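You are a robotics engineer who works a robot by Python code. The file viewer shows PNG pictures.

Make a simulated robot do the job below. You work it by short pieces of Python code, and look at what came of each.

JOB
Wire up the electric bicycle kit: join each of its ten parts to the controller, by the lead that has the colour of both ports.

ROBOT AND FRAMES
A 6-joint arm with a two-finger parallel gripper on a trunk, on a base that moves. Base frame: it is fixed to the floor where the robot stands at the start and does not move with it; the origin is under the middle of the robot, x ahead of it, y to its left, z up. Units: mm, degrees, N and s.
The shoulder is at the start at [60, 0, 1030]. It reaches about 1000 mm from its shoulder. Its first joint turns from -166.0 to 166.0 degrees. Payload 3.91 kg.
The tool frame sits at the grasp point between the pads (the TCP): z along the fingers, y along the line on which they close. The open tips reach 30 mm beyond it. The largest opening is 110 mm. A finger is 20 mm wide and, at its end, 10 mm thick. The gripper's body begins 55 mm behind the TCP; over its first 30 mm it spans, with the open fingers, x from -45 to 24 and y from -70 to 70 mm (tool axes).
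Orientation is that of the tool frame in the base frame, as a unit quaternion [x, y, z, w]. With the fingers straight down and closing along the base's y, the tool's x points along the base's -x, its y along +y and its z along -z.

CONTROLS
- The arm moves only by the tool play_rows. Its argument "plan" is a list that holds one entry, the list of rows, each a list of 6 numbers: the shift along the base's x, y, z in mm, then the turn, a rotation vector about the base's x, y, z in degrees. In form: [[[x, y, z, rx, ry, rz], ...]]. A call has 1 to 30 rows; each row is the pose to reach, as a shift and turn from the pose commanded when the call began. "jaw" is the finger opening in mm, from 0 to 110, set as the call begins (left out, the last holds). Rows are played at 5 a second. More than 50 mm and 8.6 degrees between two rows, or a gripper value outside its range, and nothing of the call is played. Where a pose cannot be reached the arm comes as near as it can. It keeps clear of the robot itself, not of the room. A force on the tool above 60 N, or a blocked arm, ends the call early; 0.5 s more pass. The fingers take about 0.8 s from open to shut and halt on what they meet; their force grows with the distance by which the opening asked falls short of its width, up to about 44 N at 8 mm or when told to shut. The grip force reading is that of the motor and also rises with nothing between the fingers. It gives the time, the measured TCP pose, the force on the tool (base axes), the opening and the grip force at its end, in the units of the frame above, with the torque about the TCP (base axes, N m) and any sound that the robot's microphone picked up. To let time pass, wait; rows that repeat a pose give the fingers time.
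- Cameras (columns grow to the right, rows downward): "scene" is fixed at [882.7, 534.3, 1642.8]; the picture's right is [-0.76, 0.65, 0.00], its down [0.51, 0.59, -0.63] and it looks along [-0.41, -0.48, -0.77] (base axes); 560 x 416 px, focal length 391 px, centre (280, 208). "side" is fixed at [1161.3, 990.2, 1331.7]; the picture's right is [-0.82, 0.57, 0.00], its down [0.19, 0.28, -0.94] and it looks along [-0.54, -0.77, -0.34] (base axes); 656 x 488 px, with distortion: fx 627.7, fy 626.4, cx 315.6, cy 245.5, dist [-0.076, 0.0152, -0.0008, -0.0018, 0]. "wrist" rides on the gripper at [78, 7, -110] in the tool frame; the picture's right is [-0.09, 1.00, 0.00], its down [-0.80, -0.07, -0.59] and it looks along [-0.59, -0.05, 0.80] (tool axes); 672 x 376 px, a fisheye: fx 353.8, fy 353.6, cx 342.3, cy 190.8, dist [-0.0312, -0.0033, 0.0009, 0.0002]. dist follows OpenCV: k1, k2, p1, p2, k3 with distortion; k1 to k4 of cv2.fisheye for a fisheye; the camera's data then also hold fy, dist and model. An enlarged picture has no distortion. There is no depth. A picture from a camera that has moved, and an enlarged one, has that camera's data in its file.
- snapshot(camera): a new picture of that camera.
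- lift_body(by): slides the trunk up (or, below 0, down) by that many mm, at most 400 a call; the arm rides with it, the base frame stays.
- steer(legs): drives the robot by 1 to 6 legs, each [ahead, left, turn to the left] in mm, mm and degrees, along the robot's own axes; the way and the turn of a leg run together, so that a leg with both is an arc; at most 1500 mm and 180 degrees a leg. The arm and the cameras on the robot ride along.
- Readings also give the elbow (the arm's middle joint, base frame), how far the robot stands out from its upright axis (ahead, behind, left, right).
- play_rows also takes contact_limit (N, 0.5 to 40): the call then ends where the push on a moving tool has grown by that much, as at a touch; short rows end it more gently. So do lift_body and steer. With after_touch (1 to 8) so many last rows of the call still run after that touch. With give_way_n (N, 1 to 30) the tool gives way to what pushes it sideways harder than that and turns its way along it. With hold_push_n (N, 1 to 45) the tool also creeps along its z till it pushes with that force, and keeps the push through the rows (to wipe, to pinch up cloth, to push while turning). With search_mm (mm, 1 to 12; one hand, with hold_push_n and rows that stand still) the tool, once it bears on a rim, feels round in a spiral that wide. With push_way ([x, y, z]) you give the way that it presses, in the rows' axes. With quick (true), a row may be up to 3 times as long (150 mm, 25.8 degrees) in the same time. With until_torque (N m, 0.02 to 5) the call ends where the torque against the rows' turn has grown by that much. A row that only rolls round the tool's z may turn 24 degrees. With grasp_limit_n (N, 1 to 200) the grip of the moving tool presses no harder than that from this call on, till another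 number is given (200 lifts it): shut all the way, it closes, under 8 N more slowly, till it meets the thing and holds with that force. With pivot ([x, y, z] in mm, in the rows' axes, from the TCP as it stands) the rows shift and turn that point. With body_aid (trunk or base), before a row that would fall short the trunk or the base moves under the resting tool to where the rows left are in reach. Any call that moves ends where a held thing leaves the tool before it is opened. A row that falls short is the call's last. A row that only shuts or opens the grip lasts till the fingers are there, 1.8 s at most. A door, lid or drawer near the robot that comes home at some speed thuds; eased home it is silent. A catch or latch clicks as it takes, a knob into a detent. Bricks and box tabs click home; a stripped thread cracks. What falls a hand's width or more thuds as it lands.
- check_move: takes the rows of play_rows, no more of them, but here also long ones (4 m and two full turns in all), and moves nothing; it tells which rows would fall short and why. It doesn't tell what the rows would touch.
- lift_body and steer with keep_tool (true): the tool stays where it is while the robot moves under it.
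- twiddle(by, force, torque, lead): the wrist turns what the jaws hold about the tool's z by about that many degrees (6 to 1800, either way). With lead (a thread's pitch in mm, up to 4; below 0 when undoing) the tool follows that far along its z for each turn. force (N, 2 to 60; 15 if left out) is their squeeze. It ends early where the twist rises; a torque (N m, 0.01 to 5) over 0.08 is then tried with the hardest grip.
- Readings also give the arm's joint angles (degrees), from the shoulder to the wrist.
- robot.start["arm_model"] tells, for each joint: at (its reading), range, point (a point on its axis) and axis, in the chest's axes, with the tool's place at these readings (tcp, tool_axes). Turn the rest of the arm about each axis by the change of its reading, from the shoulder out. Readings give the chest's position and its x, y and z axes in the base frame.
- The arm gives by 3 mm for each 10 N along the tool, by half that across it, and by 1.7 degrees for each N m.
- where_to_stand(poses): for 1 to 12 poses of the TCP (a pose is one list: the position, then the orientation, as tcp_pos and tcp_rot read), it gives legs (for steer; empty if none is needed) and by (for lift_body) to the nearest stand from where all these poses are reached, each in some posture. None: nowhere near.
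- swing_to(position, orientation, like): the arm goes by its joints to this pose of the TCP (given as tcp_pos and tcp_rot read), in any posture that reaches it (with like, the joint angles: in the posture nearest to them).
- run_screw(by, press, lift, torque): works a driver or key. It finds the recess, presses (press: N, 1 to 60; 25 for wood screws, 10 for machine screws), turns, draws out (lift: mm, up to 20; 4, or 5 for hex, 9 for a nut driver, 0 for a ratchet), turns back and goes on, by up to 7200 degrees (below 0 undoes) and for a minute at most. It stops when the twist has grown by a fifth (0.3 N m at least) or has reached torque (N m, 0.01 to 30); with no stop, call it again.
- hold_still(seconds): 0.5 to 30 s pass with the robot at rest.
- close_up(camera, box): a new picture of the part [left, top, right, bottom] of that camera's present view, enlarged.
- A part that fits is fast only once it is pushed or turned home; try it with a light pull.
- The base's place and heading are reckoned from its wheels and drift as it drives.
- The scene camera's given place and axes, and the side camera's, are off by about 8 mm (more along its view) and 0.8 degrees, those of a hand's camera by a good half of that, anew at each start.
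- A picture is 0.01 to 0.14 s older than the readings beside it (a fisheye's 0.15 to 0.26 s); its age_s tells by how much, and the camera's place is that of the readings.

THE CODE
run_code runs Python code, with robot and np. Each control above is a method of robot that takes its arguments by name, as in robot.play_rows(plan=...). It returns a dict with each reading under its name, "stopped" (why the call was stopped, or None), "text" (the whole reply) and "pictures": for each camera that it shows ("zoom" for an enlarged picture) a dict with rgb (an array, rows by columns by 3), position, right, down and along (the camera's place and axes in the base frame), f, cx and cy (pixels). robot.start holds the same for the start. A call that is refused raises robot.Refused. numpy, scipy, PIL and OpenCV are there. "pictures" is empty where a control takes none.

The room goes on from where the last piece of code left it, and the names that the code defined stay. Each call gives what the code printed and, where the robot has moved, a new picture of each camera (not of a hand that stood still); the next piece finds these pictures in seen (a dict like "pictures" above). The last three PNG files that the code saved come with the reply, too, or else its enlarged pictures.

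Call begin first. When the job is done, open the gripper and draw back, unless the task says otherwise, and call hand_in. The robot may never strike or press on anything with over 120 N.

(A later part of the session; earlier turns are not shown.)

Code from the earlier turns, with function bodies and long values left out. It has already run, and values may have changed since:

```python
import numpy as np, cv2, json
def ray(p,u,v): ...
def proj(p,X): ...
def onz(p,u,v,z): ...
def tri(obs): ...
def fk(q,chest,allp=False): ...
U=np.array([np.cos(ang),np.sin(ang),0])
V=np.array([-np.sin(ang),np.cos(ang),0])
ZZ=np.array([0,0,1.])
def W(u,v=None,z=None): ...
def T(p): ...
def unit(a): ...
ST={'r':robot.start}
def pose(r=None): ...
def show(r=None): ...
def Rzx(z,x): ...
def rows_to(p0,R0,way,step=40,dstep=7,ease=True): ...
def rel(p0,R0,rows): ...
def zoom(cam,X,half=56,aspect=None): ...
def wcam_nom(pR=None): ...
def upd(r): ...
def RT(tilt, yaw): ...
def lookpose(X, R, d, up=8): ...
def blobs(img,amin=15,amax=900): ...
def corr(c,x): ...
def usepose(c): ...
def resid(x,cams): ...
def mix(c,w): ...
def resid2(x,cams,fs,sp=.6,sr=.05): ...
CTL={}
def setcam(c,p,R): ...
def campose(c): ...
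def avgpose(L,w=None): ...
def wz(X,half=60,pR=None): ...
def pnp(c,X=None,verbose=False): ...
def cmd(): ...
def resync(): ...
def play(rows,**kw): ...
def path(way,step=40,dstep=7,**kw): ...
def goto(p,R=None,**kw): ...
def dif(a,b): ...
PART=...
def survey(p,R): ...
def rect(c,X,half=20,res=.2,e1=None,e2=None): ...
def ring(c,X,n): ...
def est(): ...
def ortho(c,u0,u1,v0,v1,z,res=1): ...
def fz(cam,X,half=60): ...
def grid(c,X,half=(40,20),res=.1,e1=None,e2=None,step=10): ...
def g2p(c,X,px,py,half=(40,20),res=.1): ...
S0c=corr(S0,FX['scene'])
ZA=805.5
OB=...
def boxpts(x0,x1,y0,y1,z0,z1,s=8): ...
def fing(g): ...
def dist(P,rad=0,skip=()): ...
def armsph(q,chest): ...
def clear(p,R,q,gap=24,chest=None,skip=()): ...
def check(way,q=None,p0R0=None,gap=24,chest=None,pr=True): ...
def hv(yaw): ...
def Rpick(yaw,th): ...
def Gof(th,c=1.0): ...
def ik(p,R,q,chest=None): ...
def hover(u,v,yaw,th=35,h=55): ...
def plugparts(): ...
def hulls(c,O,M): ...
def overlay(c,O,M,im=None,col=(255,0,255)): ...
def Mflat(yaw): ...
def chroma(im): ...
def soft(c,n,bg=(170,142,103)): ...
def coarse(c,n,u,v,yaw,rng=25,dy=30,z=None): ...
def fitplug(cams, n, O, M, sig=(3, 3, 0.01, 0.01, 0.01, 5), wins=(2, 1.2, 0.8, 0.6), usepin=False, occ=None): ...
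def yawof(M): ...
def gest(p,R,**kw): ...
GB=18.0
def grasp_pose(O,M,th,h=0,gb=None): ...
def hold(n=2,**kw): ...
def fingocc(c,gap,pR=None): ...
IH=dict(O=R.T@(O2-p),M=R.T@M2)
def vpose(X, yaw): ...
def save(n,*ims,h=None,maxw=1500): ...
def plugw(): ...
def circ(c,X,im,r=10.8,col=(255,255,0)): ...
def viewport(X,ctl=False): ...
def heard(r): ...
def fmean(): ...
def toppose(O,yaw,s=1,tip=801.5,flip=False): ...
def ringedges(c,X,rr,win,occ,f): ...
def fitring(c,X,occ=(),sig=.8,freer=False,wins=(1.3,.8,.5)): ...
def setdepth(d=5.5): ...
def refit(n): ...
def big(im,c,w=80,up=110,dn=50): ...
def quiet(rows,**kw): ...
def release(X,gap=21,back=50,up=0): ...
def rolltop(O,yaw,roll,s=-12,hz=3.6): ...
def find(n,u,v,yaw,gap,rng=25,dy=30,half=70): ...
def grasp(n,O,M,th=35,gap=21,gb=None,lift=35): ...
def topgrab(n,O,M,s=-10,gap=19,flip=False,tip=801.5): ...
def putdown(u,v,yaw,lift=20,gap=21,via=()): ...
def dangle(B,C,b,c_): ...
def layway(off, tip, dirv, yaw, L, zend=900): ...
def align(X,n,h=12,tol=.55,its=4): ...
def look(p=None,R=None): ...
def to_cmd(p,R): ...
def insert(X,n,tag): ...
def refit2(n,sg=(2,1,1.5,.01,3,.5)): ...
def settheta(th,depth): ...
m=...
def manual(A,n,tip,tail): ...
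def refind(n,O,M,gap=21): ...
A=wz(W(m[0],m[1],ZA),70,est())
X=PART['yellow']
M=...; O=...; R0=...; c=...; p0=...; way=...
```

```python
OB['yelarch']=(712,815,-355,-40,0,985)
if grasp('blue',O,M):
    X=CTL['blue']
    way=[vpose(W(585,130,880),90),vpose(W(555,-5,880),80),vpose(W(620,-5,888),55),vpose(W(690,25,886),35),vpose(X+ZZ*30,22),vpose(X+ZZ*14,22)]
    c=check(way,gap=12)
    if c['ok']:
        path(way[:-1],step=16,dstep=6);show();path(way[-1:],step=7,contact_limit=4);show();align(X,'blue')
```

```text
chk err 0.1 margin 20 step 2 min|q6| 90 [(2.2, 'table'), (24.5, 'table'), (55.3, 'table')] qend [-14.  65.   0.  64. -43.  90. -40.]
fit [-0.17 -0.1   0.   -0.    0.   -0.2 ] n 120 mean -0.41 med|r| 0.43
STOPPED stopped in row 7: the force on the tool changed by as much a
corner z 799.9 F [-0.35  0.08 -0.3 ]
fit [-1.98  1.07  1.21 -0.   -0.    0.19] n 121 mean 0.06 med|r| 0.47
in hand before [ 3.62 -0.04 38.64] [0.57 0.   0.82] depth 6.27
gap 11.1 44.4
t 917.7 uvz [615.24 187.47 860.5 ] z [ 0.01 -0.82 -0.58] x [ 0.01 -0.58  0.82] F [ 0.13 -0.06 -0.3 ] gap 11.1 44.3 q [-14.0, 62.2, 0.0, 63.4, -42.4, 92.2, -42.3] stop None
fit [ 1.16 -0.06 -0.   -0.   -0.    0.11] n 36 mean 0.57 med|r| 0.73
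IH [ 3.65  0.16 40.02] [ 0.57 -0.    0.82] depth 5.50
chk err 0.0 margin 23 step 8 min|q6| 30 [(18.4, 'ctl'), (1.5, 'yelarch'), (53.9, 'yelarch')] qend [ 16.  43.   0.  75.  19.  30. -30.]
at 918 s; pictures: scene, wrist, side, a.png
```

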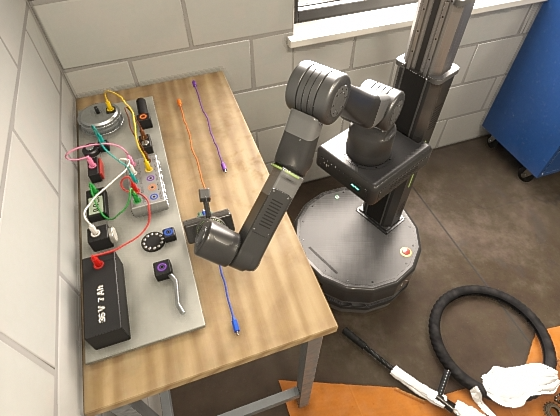

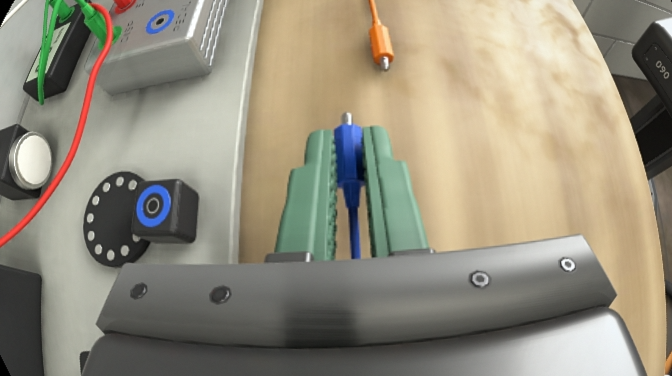

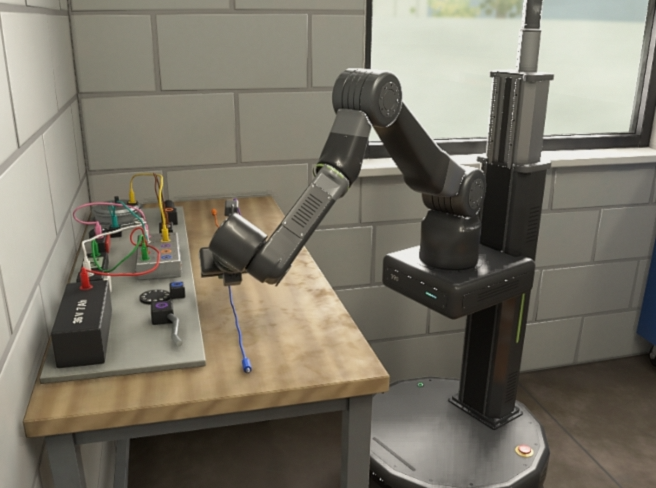

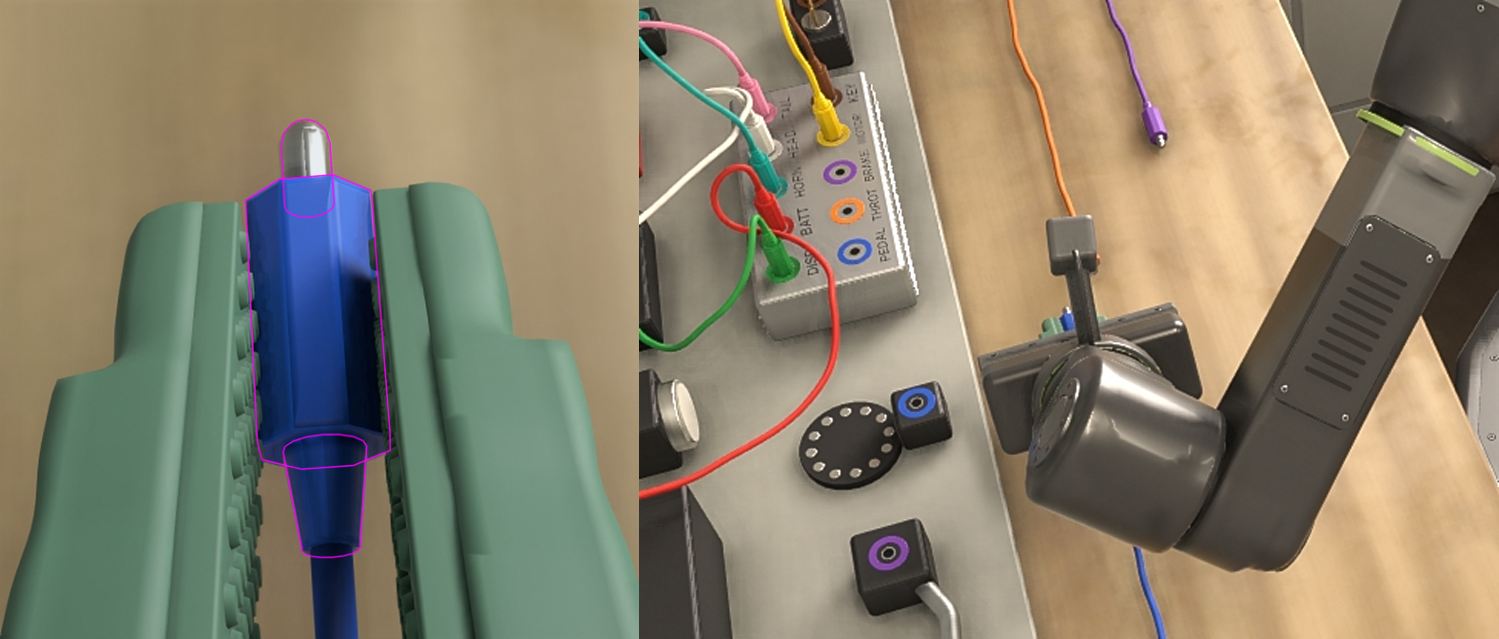

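```python
way=[vpose(W(585,130,880),90),vpose(W(555,-5,880),80),vpose(W(620,0,888),50),vpose(W(685,35,886),28),vpose(X+ZZ*30,20),vpose(X+ZZ*14,20)]
c=check(way,gap=12)
if c['ok']:
    path(way[:-1],step=16,dstep=6);show();path(way[-1:],step=7,contact_limit=4);show();align(X,'blue')
```

```text
chk err 0.0 margin 23 step 7 min|q6| 29 [(18.4, 'ctl'), (12.8, 'yelarch'), (56.8, 'yelarch')] qend [ 15.  43.   0.  75.  16.  29. -26.]
t 927.1 uvz [711.14  59.7  917.9 ] z [ 0.54  0.2  -0.82] x [-0.77 -0.28 -0.58] F [ 0.14 -0.37  0.6 ] gap 11.1 44.2 q [15.1, 41.4, 0.0, 74.7, 16.7, 30.6, -25.9] stop None
t 928.5 uvz [710.58  58.1  900.9 ] z [ 0.54  0.2  -0.82] x [-0.77 -0.28 -0.58] F [-0.58  0.95 -1.  ] gap 11.1 43.5 q [15.1, 42.6, 0.0, 75.5, 17.7, 28.8, -27.1] stop None
ring shift [1.12 0.13 0.9 ] bias [ 0.39 -0.    0.  ] n 158 med 0.42
err [-2.34  0.82 14.2 ] axis [ 0.    0.01 -1.  ]
ring shift [ 1.05 -0.22 -0.14] bias [ 0.42 -0.   -0.  ] n 156 med 0.44
err [-0.32  0.3  12.08] axis [ 0.    0.01 -1.  ]
at 930 s; pictures: scene, wrist, side, a.png
```

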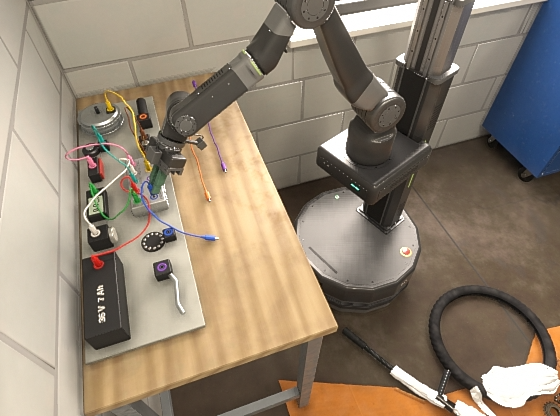

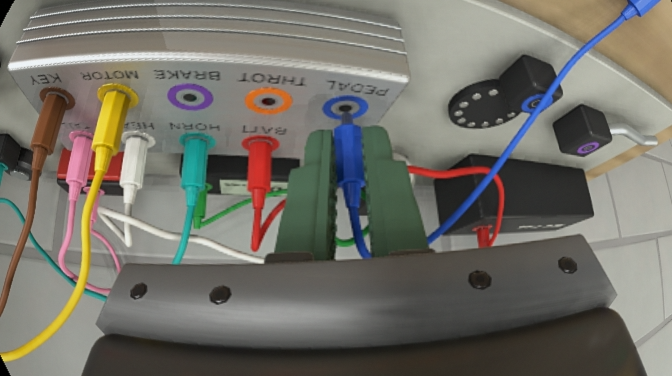

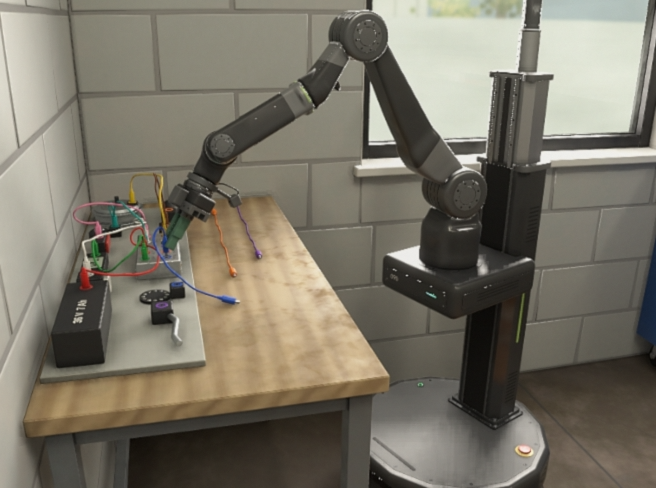

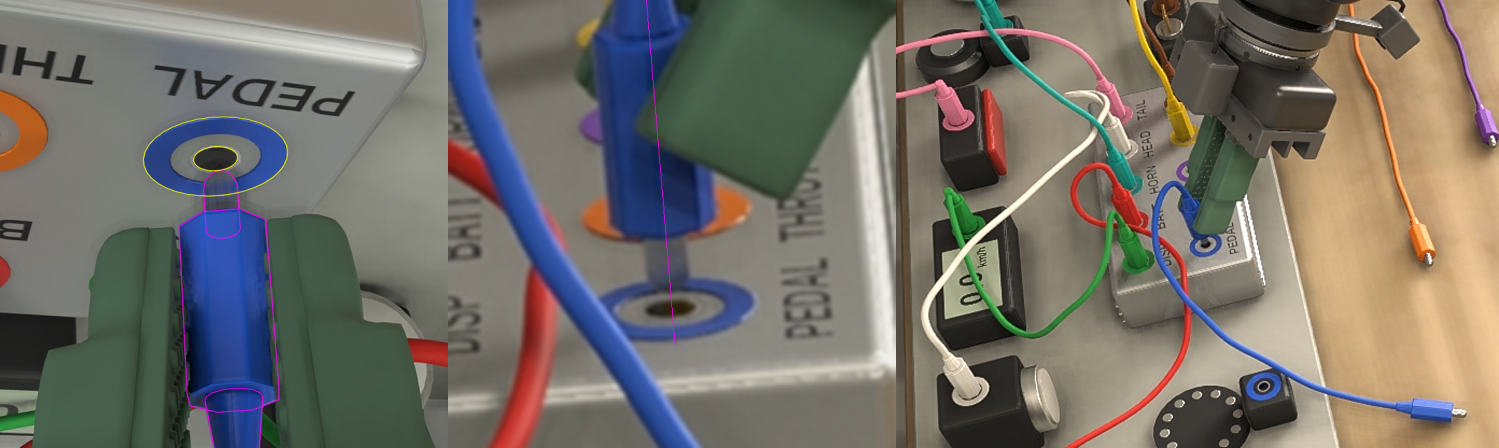

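```python
if insert(X,'blue','blue_c'):
    release(X,gap=20,back=60)
    OB['bluloop']=(722,770,58,110,0,925)
    a=T(onz(S0c,219,239,ZA));b=T(onz(S0c,204,237,ZA));yw=np.degrees(np.arctan2(*(a-b)[[1,0]]));m=(a+b)/2;print(a,b,yw)
    p0,R0=cmd();way=[(p0-R0[:,2]*20+ZZ*40,R0),(W(m[0]+5,m[1]-5,940),Rpick(yw,90))];c=check(way)
    if c['ok']:
        path(way,step=30,jaw=21);O,M,im=find('blue',m[0],m[1],yw,21,rng=12,dy=24);save('b',im)
        for th in(42,46,50,54): check([grasp_pose(O,M,th,50),grasp_pose(O,M,th,0)])
```

```text
10.1 [-0.39  0.17 -1.3 ] [] | 8.1 [ 0.05 -0.41  1.7 ] [] | 6.1 [ 0.89 -0.08  2.5 ] [] | 4.1 [ 0.18 -0.47  4.9 ] [] | 2.1 [ 0.12 -1.13  7.7 ] [] | 0.1 [-0.87 -1.63  9.1 ] [] | -1.9 [-0.73 -0.61 12.2 ] [] | -3.9 [-0.7  -1.24  9.5 ] ['heard: snap'] | 
pull 2.2 [] pull 2.9 [] pull -1.1 [] pull -3.4 [] seat [0.41 0.17 1.51]
re-press [-2.08 -1.56  3.3 ] [] [ 0.35 -0.06  0.34]
[]
t 946.8 uvz [680.54  46.77 933.9 ] z [ 0.54  0.21 -0.82] x [-0.77 -0.28 -0.58] F [ 0.66 -0.6  -0.4 ] gap 20.2 0.2 q [16.1, 36.8, 0.0, 79.4, 17.8, 30.8, -27.6] stop None
[596.04 224.02 805.5 ] [631.66 204.97 805.5 ] 151.85343941918885
chk err 0.0 margin 42 step 8 min|q6| 31 [(24.6, 'bluloop'), (37.0, 'yelarch'), (92.9, 'yelarch')] qend [-4. 43.  0. 63. -0. 73. 53.]
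fit [-0.62 -0.01  0.   -0.    0.   -0.57] n 122 mean -0.47 med|r| 0.68
blue [606.76 219.62 805.5 ] 160.28549124137393
chk err 0.0 margin -6 step 4 min|q6| 73 [(1.0, 'table'), (-4.0, 'ped'), (8.0, 'bluloop')] qend [  6.  74.   0.  28.  28. 117.  39.]
chk err 0.0 margin -2 step 4 min|q6| 73 [(1.0, 'table'), (2.2, 'ped'), (17.4, 'bluloop')] qend [  5.  71.   0.  32.  26. 113.  38.]
chk err 0.0 margin 2 step 4 min|q6| 73 [(1.0, 'table'), (8.2, 'ped'), (25.7, 'bluloop')] qend [  5.  69.   0.  35.  23. 108.  37.]
chk err 0.0 margin 7 step 4 min|q6| 73 [(1.0, 'table'), (13.9, 'ped'), (31.2, 'bluloop')] qend [  4.  67.   0.  39.  21. 104.  36.]
at 951 s; pictures: scene, wrist, side, a.png, b.png
```

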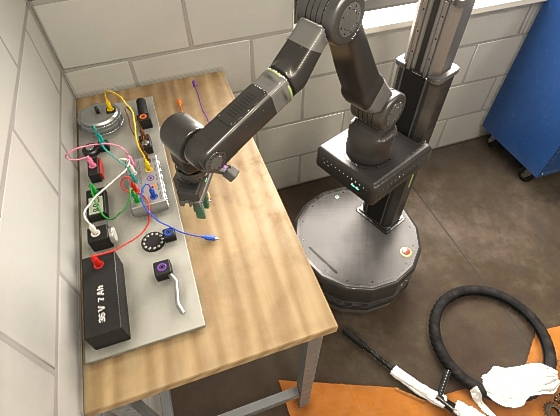

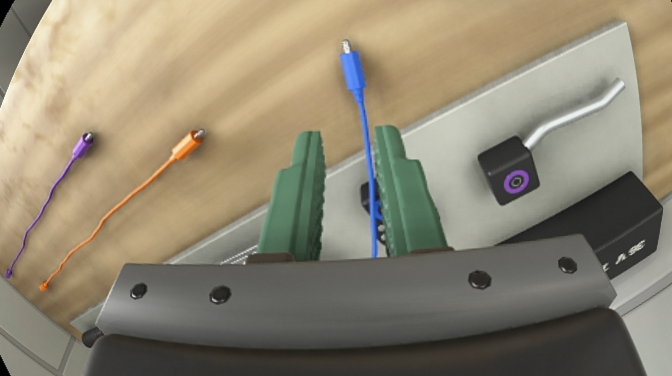

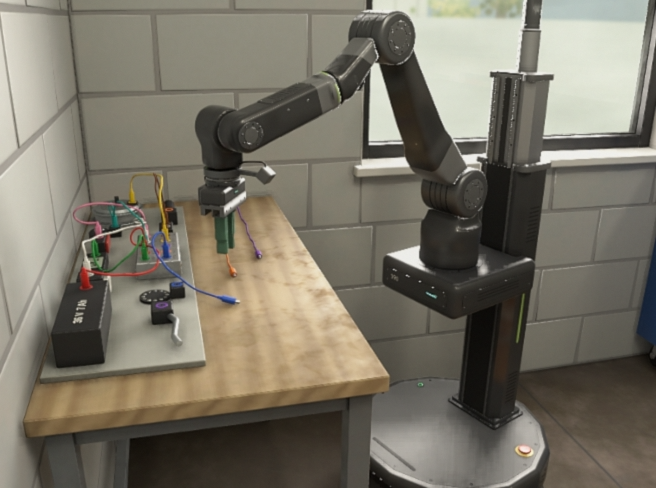

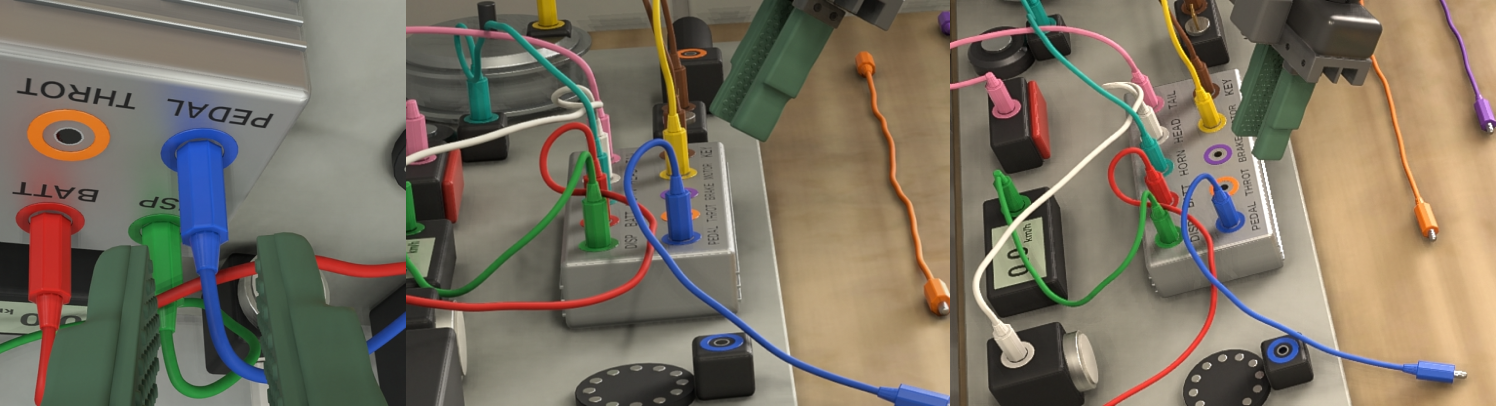

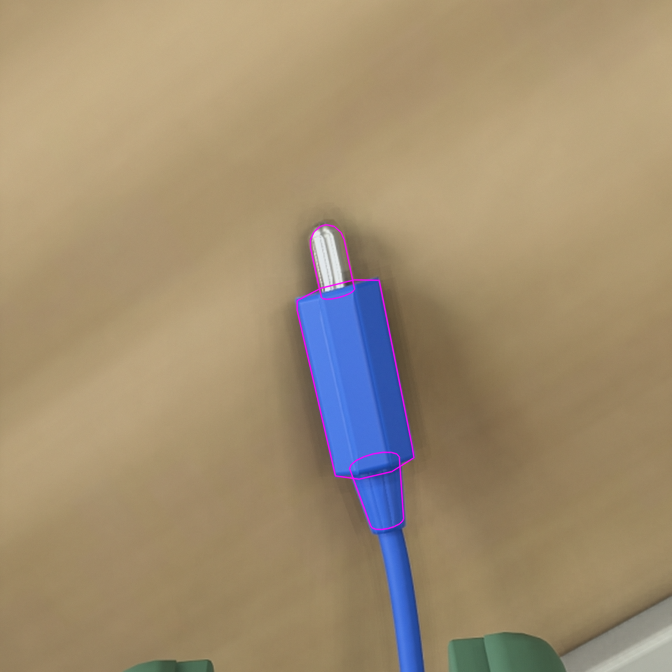

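```python
import inspect
a=robot.snapshot(camera='scene')['pictures']['scene']
B=fz('side',W(700,100,850),130);C=fz('scene',W(680,100,850),110);save('a',B,C,h=488)
```

```text
at 951 s; pictures: a.png
```

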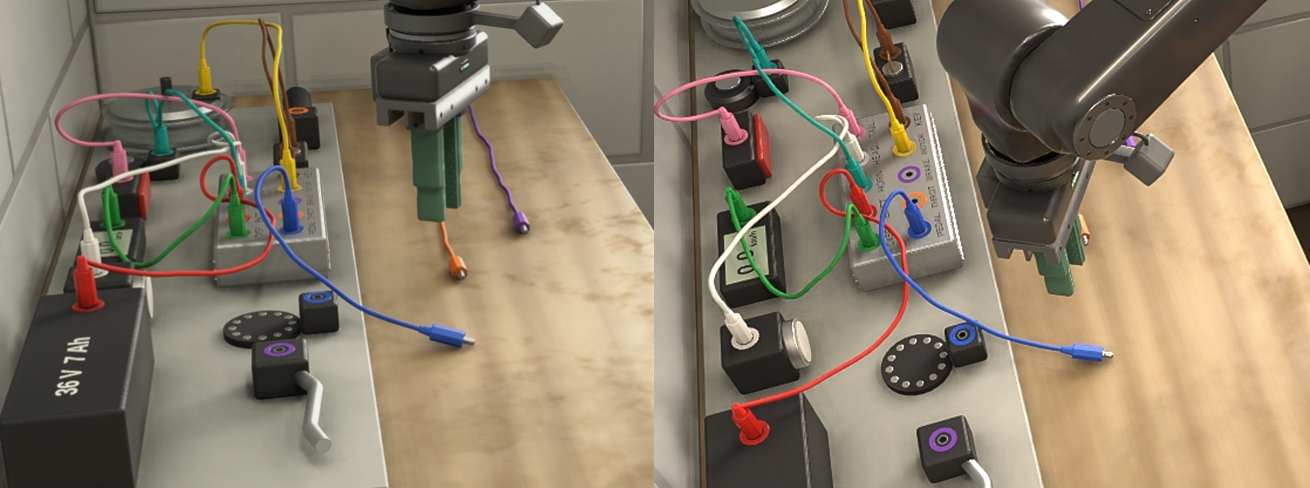

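```python
print(T(PART['blue']),GB)
for th in (52,54,56):
    p,R=grasp_pose(O,M,th,40,16.5);p1,R1=grasp_pose(O,M,th,0,16.5)
    c=check([to_cmd(p+ZZ*20,R),to_cmd(p,R),to_cmd(p1,R1)],gap=21)
    IH.update(O=R1.T@(O-p1),M=R1.T@M);print(th,IH['O'],'tipclear',IH['M'][:,0]@(IH['O']-[10,0,30]))
    if th==54:
        for yw in (-20,-35,-50,-65,-80):
            X=PART['blue']
            way=[(p1+ZZ*60,R1),vpose(W(640,205,900),-20),vpose(X+ZZ*45,yw),vpose(X,yw)]
            print(yw,end=' ');check(way,q=c['q'],p0R0=(p1,R1),gap=19)
```

```text
[714.1  183.13 837.74] 18.0
chk err 0.0 margin 3 step 4 min|q6| 73 [(1.6, 'table'), (11.3, 'ped'), (28.3, 'bluloop')] qend [  5.  68.   0.  37.  22. 106.  37.]
52 [ 7.06  0.   36.99] tipclear 1.9864939677027023
chk err 0.0 margin 6 step 4 min|q6| 73 [(1.6, 'table'), (14.1, 'ped'), (31.2, 'bluloop')] qend [  4.  67.   0.  39.  21. 104.  36.]
54 [ 7.6   0.   36.61] tipclear 1.944322357165901
-20 chk err 0.0 margin 6 step 9 min|q6| 35 [(1.7, 'ped'), (33.9, 'ped'), (38.6, 'bluloop')] qend [  -3.   50.    0.   92. -100.   35.  132.]
-35 chk err 0.0 margin 6 step 9 min|q6| 36 [(1.7, 'ped'), (33.9, 'ped'), (38.6, 'bluloop')] qend [ -9.  54.   0.  84. -79.  48. 126.]
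-50 chk err 0.0 margin 6 step 9 min|q6| 36 [(1.7, 'ped'), (33.9, 'ped'), (38.6, 'bluloop')] qend [-11.  58.   0.  73. -65.  62. 123.]
-65 chk err 0.0 margin 6 step 9 min|q6| 36 [(1.7, 'ped'), (33.9, 'ped'), (38.6, 'bluloop')] qend [-12.  64.   0.  60. -55.  77. 122.]
-80 chk err 0.0 margin 6 step 9 min|q6| 36 [(1.7, 'ped'), (14.7, 'lev'), (38.6, 'bluloop')] qend [-12.  71.   0.  45. -48.  92. 123.]
chk err 0.0 margin 8 step 4 min|q6| 73 [(1.6, 'table'), (16.9, 'ped'), (34.5, 'bluloop')] qend [  4.  66.   0.  40.  20. 101.  36.]
56 [ 8.15  0.   36.21] tipclear 1.9394380442714434
at 951 s; pictures: none, as the robot has not moved
```

```python
p,R=grasp_pose(O,M,54,45,17)
c=check([to_cmd(p+ZZ*30,R),to_cmd(p,R)],gap=21)
if c['ok']:
    path([to_cmd(p+ZZ*30,R),to_cmd(p,R)],step=20,dstep=5,jaw=21);show()
    O,M,im=refind('blue',O,M);save('a',im,fz('scene',O,90),fz('side',O+ZZ*30,110),h=400)
```

```text
chk err 0.0 margin 4 step 4 min|q6| 73 [(46.6, 'table'), (41.7, 'bluloop'), (49.0, 'bluloop')] qend [  4.  64.   0.  37.  22. 108.  38.]
t 953.2 uvz [632.13 209.47 876.2 ] z [-0.55  0.2  -0.81] x [-0.77  0.27  0.58] F [ 0.02 -0.32  0.7 ] gap 21.2 0.0 q [4.2, 63.2, 0.0, 38.3, 21.6, 107.0, 37.6] stop None
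fit [2.46 1.2  0.   0.   0.   0.3 ] n 121 mean -0.55 med|r| 0.88
[604.04 219.32 805.5 ] 160.58054501309863
at 954 s; pictures: scene, wrist, side, a.png
```

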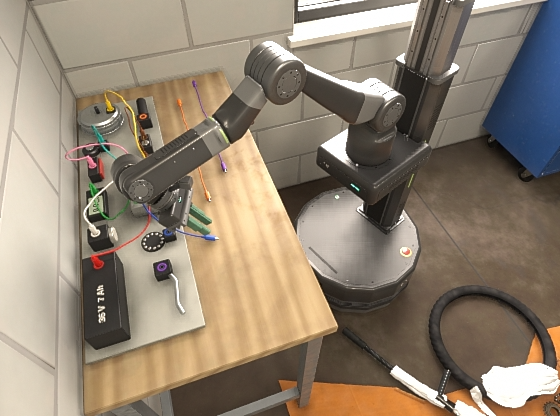

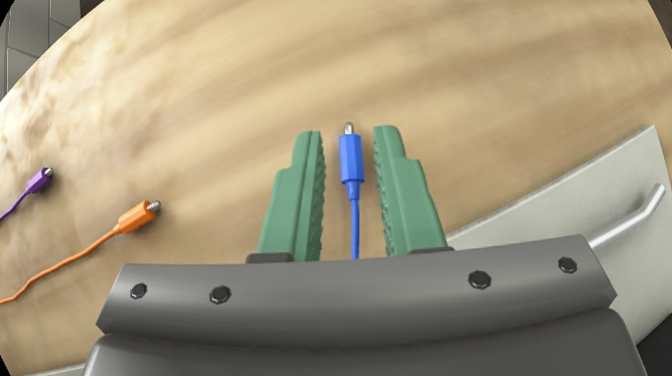

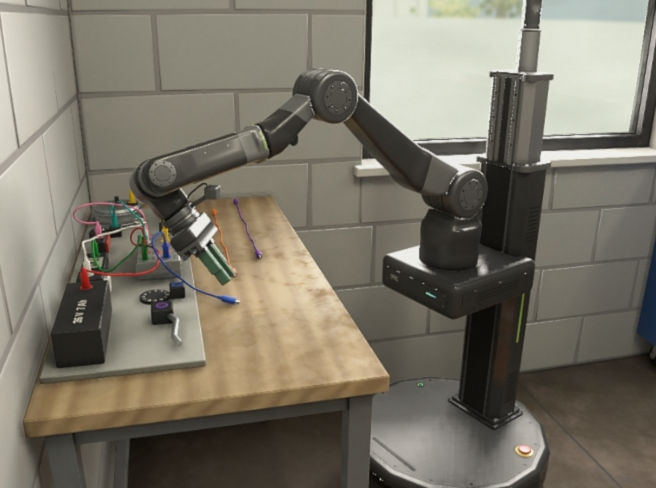

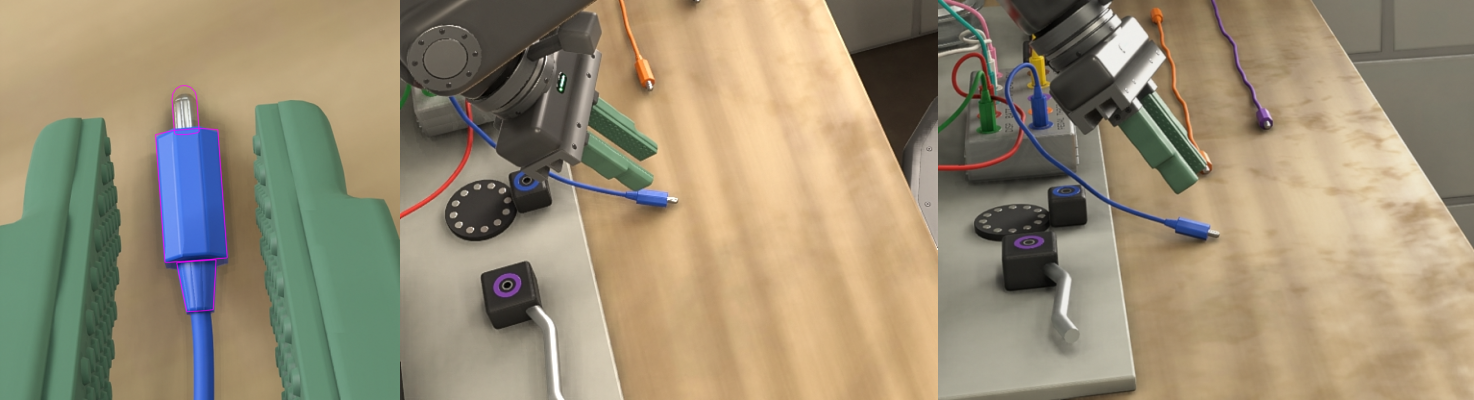

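```python
ok=grasp('blue',O,M,th=54,gap=21,gb=17,lift=30);print(ok)
print('tipclear',IH['M'][:,0]@(IH['O']-[10,0,30]),IH['O'],IH['M'][:,0])
```

```text
chk err 0.1 margin 8 step 2 min|q6| 104 [(0.6, 'table'), (13.0, 'ped'), (32.5, 'bluloop')] qend [  4.  67.   0.  39.  21. 104.  36.]
fit [ 0.24 -0.32  0.    0.    0.   -0.  ] n 123 mean -0.54 med|r| 0.66
STOPPED stopped in row 7: the force on the tool changed by as much a
corner z 799.2 F [-0.7   0.16 -0.1 ]
fit [-0.54  0.12  0.78 -0.    0.    0.2 ] n 123 mean -0.22 med|r| 0.51
in hand before [ 8.6  -0.83 34.94] [0.81 0.   0.59] depth 6.89
gap 11.1 44.3
t 961.3 uvz [629.56 210.83 861.7 ] z [-0.55  0.19 -0.81] x [-0.77  0.26  0.59] F [ 0.24  0.2  -1.  ] gap 11.1 43.9 q [4.0, 64.2, 0.0, 38.9, 21.3, 105.8, 36.8] stop None
fit [-0.08 -0.03  0.    0.    0.   -0.25] n 41 mean -0.49 med|r| 1.01
IH [ 7.71  0.13 36.03] [0.81 0.   0.59] depth 5.50
True
tipclear 1.6833025286716725 [ 7.71  0.13 36.03] [0.81 0.   0.59]
at 961 s; pictures: scene, wrist, side, a.png
```

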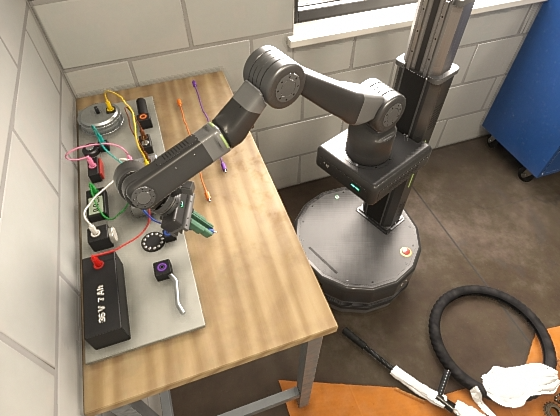

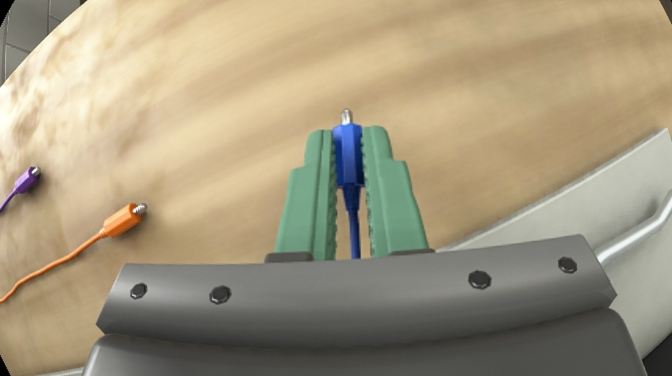

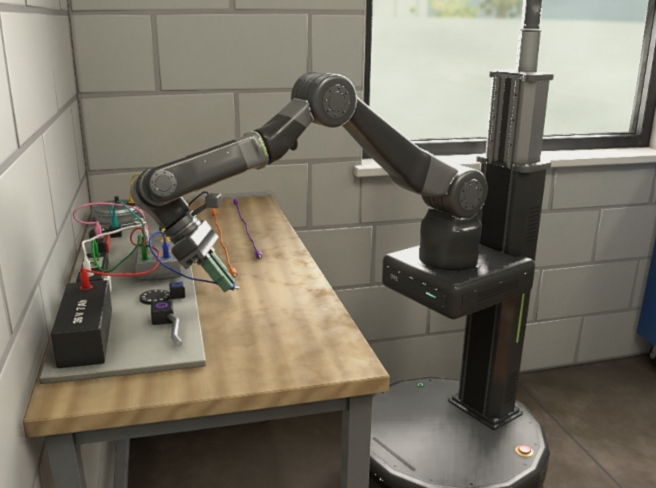

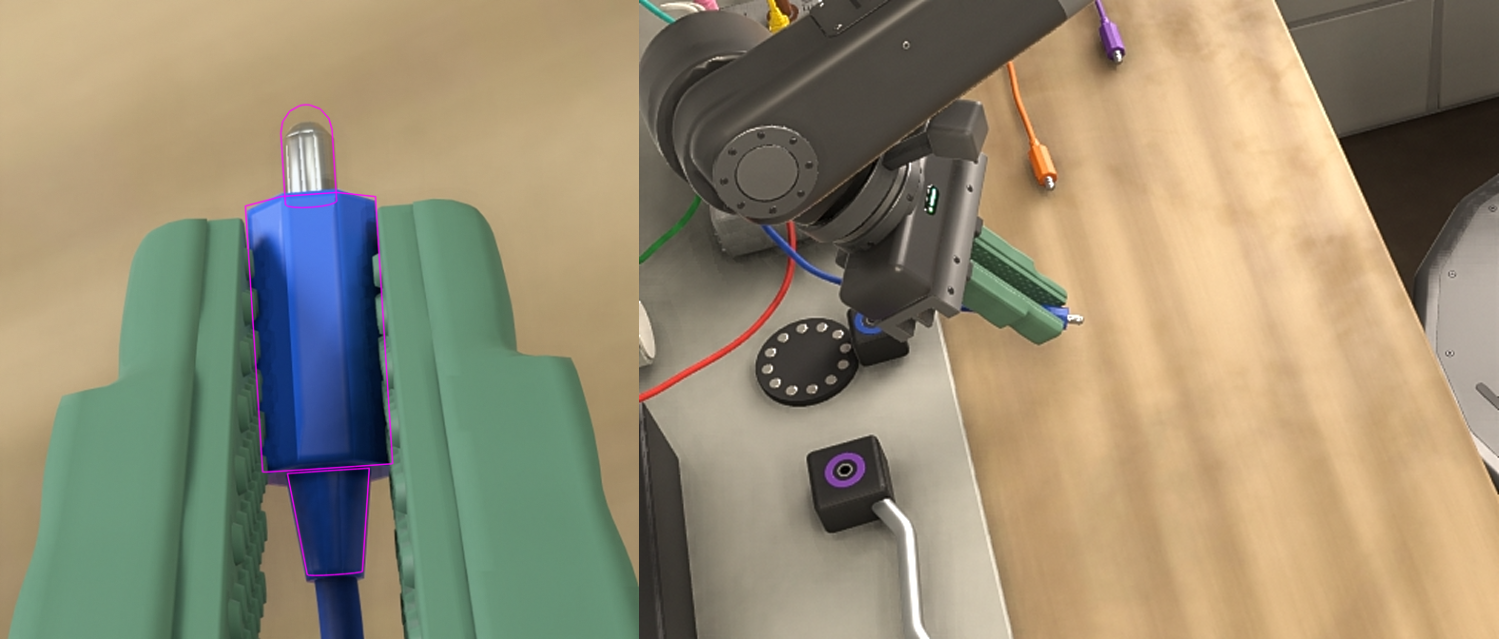

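```python
p0,R0=cmd()
way=[(p0+ZZ*35+U*15-V*15,R0),vpose(W(650,175,905),-20)]
c=check(way,gap=12)
if c['ok']:
    path(way,step=12,dstep=5,contact_limit=6);upd(robot.hold_still(seconds=.5));look();show()
    O,M=plugw();B=fz('side',O+ZZ*10,40);C=fz('scene',O+ZZ*10,60);A=wz(O-M[:,0]*10,60,est())
    save('a',overlay(B,O,M),overlay(C,O,M),h=520);save('b',overlay(A,O,M),fz('side',O+U*40,110),h=480)
```

```text
chk err 0.0 margin 4 step 10 min|q6| 34 [(42.0, 'table'), (36.6, 'bluloop'), (44.3, 'bluloop')] qend [ -6.  38.   0. 102. -94.  37. 128.]
t 967.7 uvz [625.89 183.24 932.  ] z [ 0.76 -0.28 -0.59] x [-0.55  0.2  -0.81] F [-0.42  0.8  -0.7 ] gap 11.1 44.2 q [-6.0, 37.9, 0.0, 102.0, -93.9, 36.6, 127.3] stop None
at 968 s; pictures: scene, wrist, side, a.png, b.png
```

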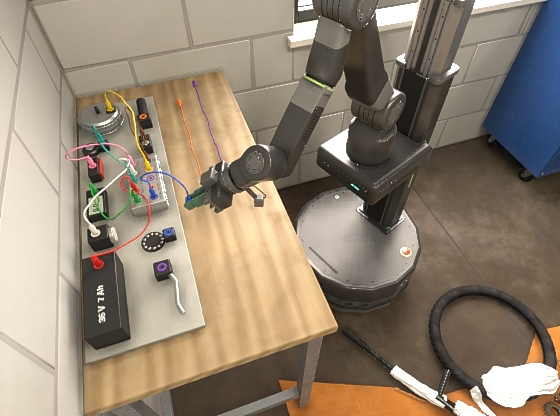

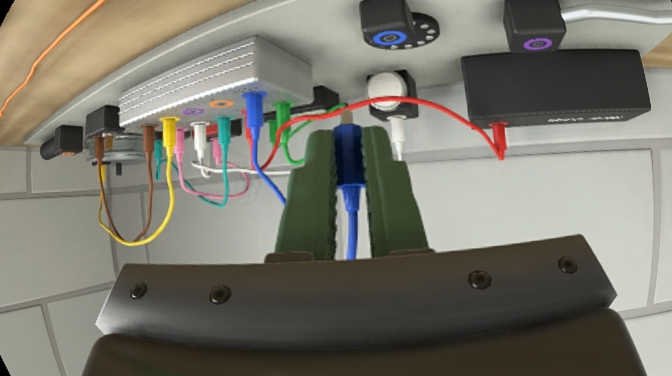

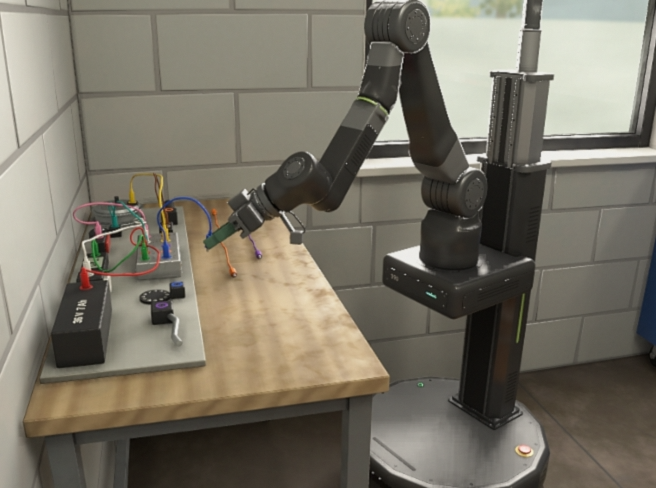

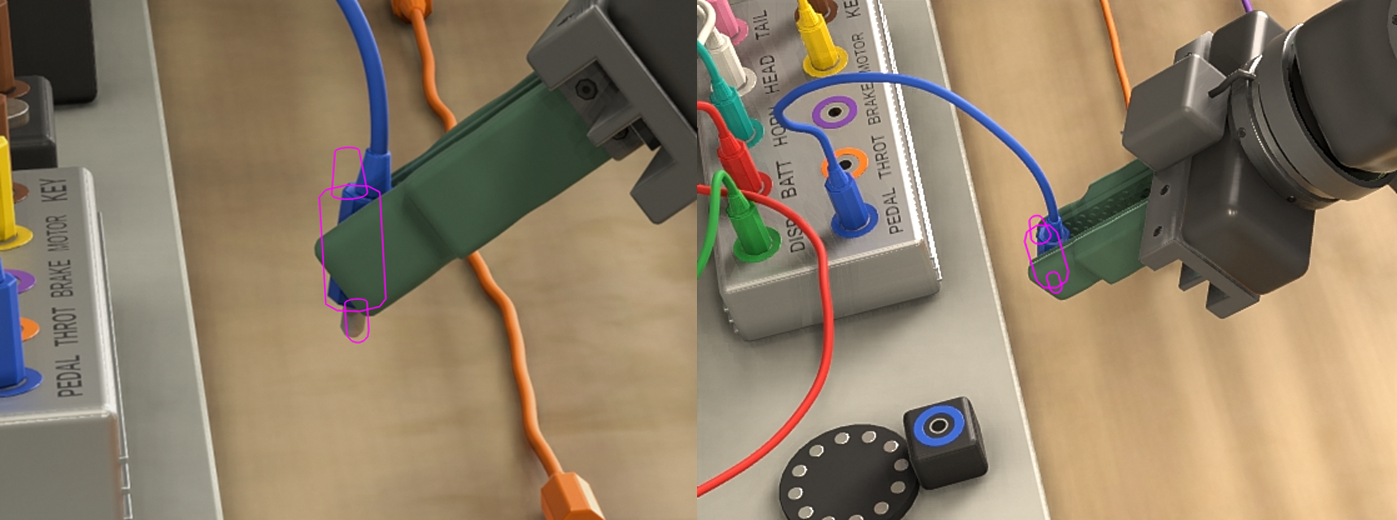

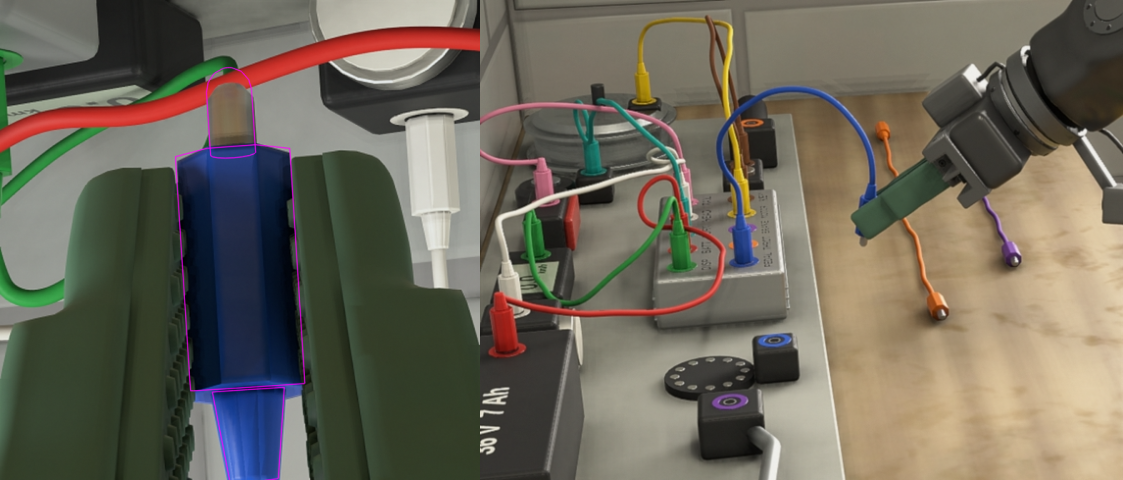

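```python
IH0=dict(O=IH['O'].copy(),M=IH['M'].copy())
# rotate about a point 3 mm behind the face
piv=IH['O']-IH['M'][:,0]*0
t=np.radians(43);a=np.array([np.sin(t),0,np.cos(t)]);y=np.array([0,1.,0])*np.sign(IH['M'][1,1]);IH['M']=np.stack([a,y,np.cross(a,y)],1)
im1,im2=refit2('blue');save('a',im1,im2,h=600)
print('tipclear',IH['M'][:,0]@(IH['O']-[10,0,30]))
```

```text
fit [-1.25  0.06  0.4  -0.   -0.63  0.03] n 75 mean 0.43 med|r| 0.56
IH [ 7.15  0.07 34.84] [ 0.69 -0.    0.72] theta 43.6 depth 9.07
tipclear 1.540138157544092
at 968 s; pictures: a.png
```

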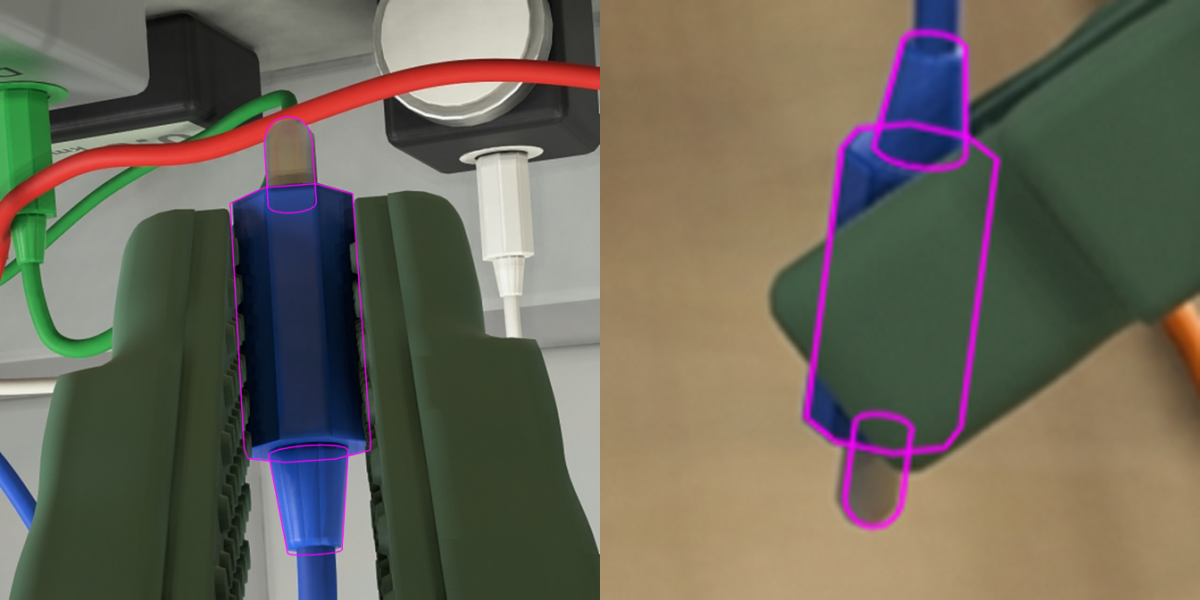

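```python
X=PART['blue']
for yw in (-35,-45,-55):
    way=[vpose(W(690,178,905),yw),vpose(X+ZZ*45,yw),vpose(X+ZZ*14,yw)]
    print(yw,end=' ');c=check(way+[vpose(X,yw)],gap=12)
yw=-45;way=[vpose(W(690,178,905),yw),vpose(X+ZZ*45,yw)]
c=check(way+[vpose(X+ZZ*14,yw)],gap=12)
if c['ok']:
    path(way,step=12,dstep=5,contact_limit=6);path([vpose(X+ZZ*14,yw)],step=10,contact_limit=4);show()
    align(X,'blue')
```

```text
-35 chk err 0.0 margin 45 step 8 min|q6| 37 [(1.3, 'ped'), (58.4, 'brk'), (103.0, 'ped')] qend [ -8.  52.   0.  80. -62.  45. 109.]
-45 chk err 0.0 margin 45 step 7 min|q6| 37 [(1.3, 'ped'), (51.1, 'brk'), (100.5, 'brk')] qend [ -9.  55.   0.  74. -56.  54. 111.]
-55 chk err 0.0 margin 45 step 6 min|q6| 37 [(1.3, 'ped'), (49.2, 'brk'), (92.5, 'brk')] qend [-10.  58.   0.  67. -51.  63. 113.]
chk err 0.0 margin 45 step 7 min|q6| 37 [(15.3, 'ped'), (64.7, 'brk'), (112.0, 'brk')] qend [ -9.  54.   0.  73. -55.  55. 109.]
t 973.1 uvz [700.4  196.05 882.5 ] z [ 0.49 -0.48 -0.73] x [-0.51  0.51 -0.69] F [ 0.24  0.2  -0.3 ] gap 11.1 44.4 q [-9.0, 53.4, 0.0, 73.4, -54.4, 54.4, 108.8] stop None
ring shift [-0.15  0.78  0.97] bias [0.27 0.   0.  ] n 173 med 0.72
err [-0.25 -1.05 13.69] axis [-0.    0.01 -1.  ]
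ring shift [-0.17  0.12  0.27] bias [ 0.34 -0.    0.  ] n 157 med 0.70
err [-0.3  -0.2  11.81] axis [-0.    0.01 -1.  ]
at 975 s; pictures: scene, wrist, side, a.png
```

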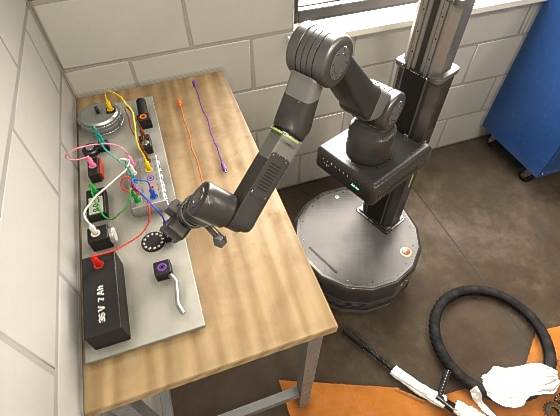

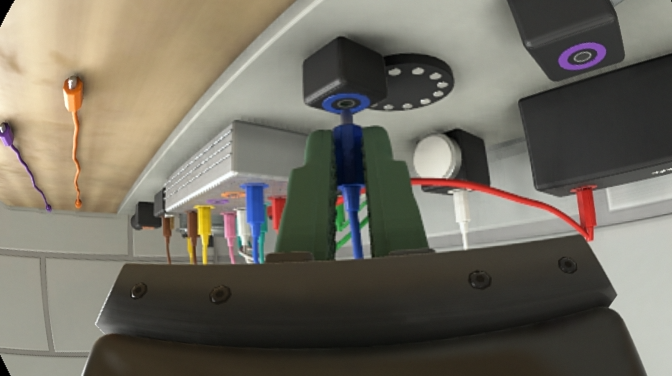

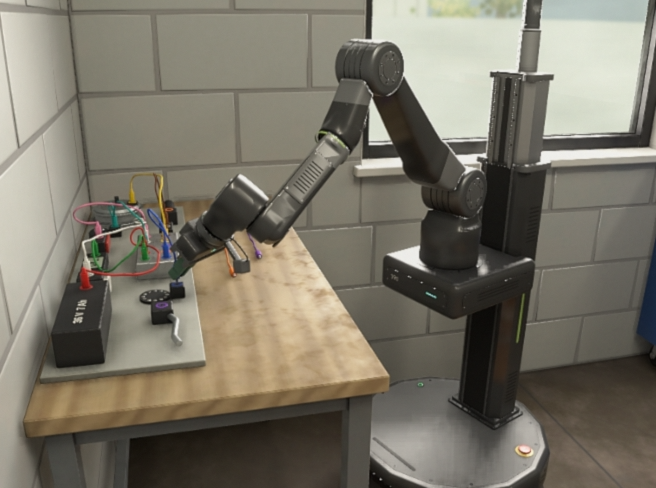

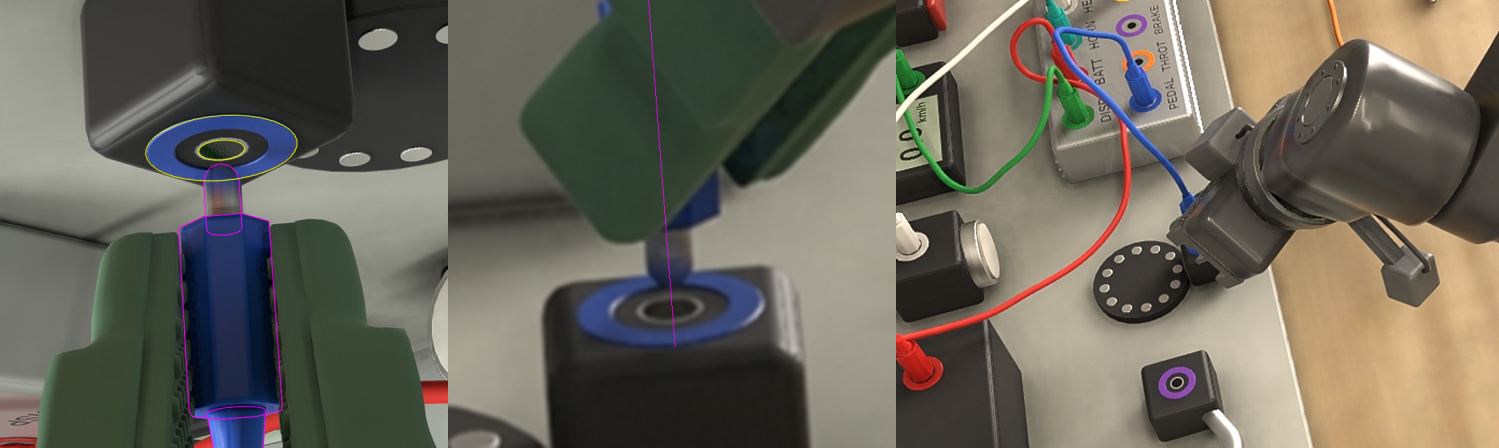

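```python
ok=insert(X,'blue','blue_p');print(ok)
if ok: release(X,gap=21,back=70,up=0)
```

```text
9.8 [ 0.27 -0.43  0.6 ] [] | 7.8 [-1.12 -0.97  0.6 ] [] | 5.8 [-2.74 -2.35  2.6 ] [] | 3.8 [-2.77 -1.72  5.2 ] [] | 1.8 [-2.07 -0.48  6.6 ] [] | -0.2 [-2.65 -2.85  9.6 ] [] | -2.2 [-1.77 -2.08 10.4 ] [] | -3.4 [-2.79 -1.94 11.9 ] [] | -4.6 [-2.89 -3.05  9.2 ] ['heard: snap'] | 
pull 0.8 [] pull -0.4 [] pull -4.7 [] seat [-0.28 -0.19  0.94]
re-press [-0.5  -3.41  7.4 ] [] [0.12 0.52 0.39]
True
[]
t 990.7 uvz [667.15 232.28 918.8 ] z [ 0.49 -0.49 -0.72] x [-0.51  0.51 -0.69] F [1.21 0.47 0.7 ] gap 21.2 0.0 q [-13.9, 49.4, 0.0, 74.5, -52.0, 59.7, 109.1] stop None
at 991 s; pictures: scene, wrist, side, a.png
```

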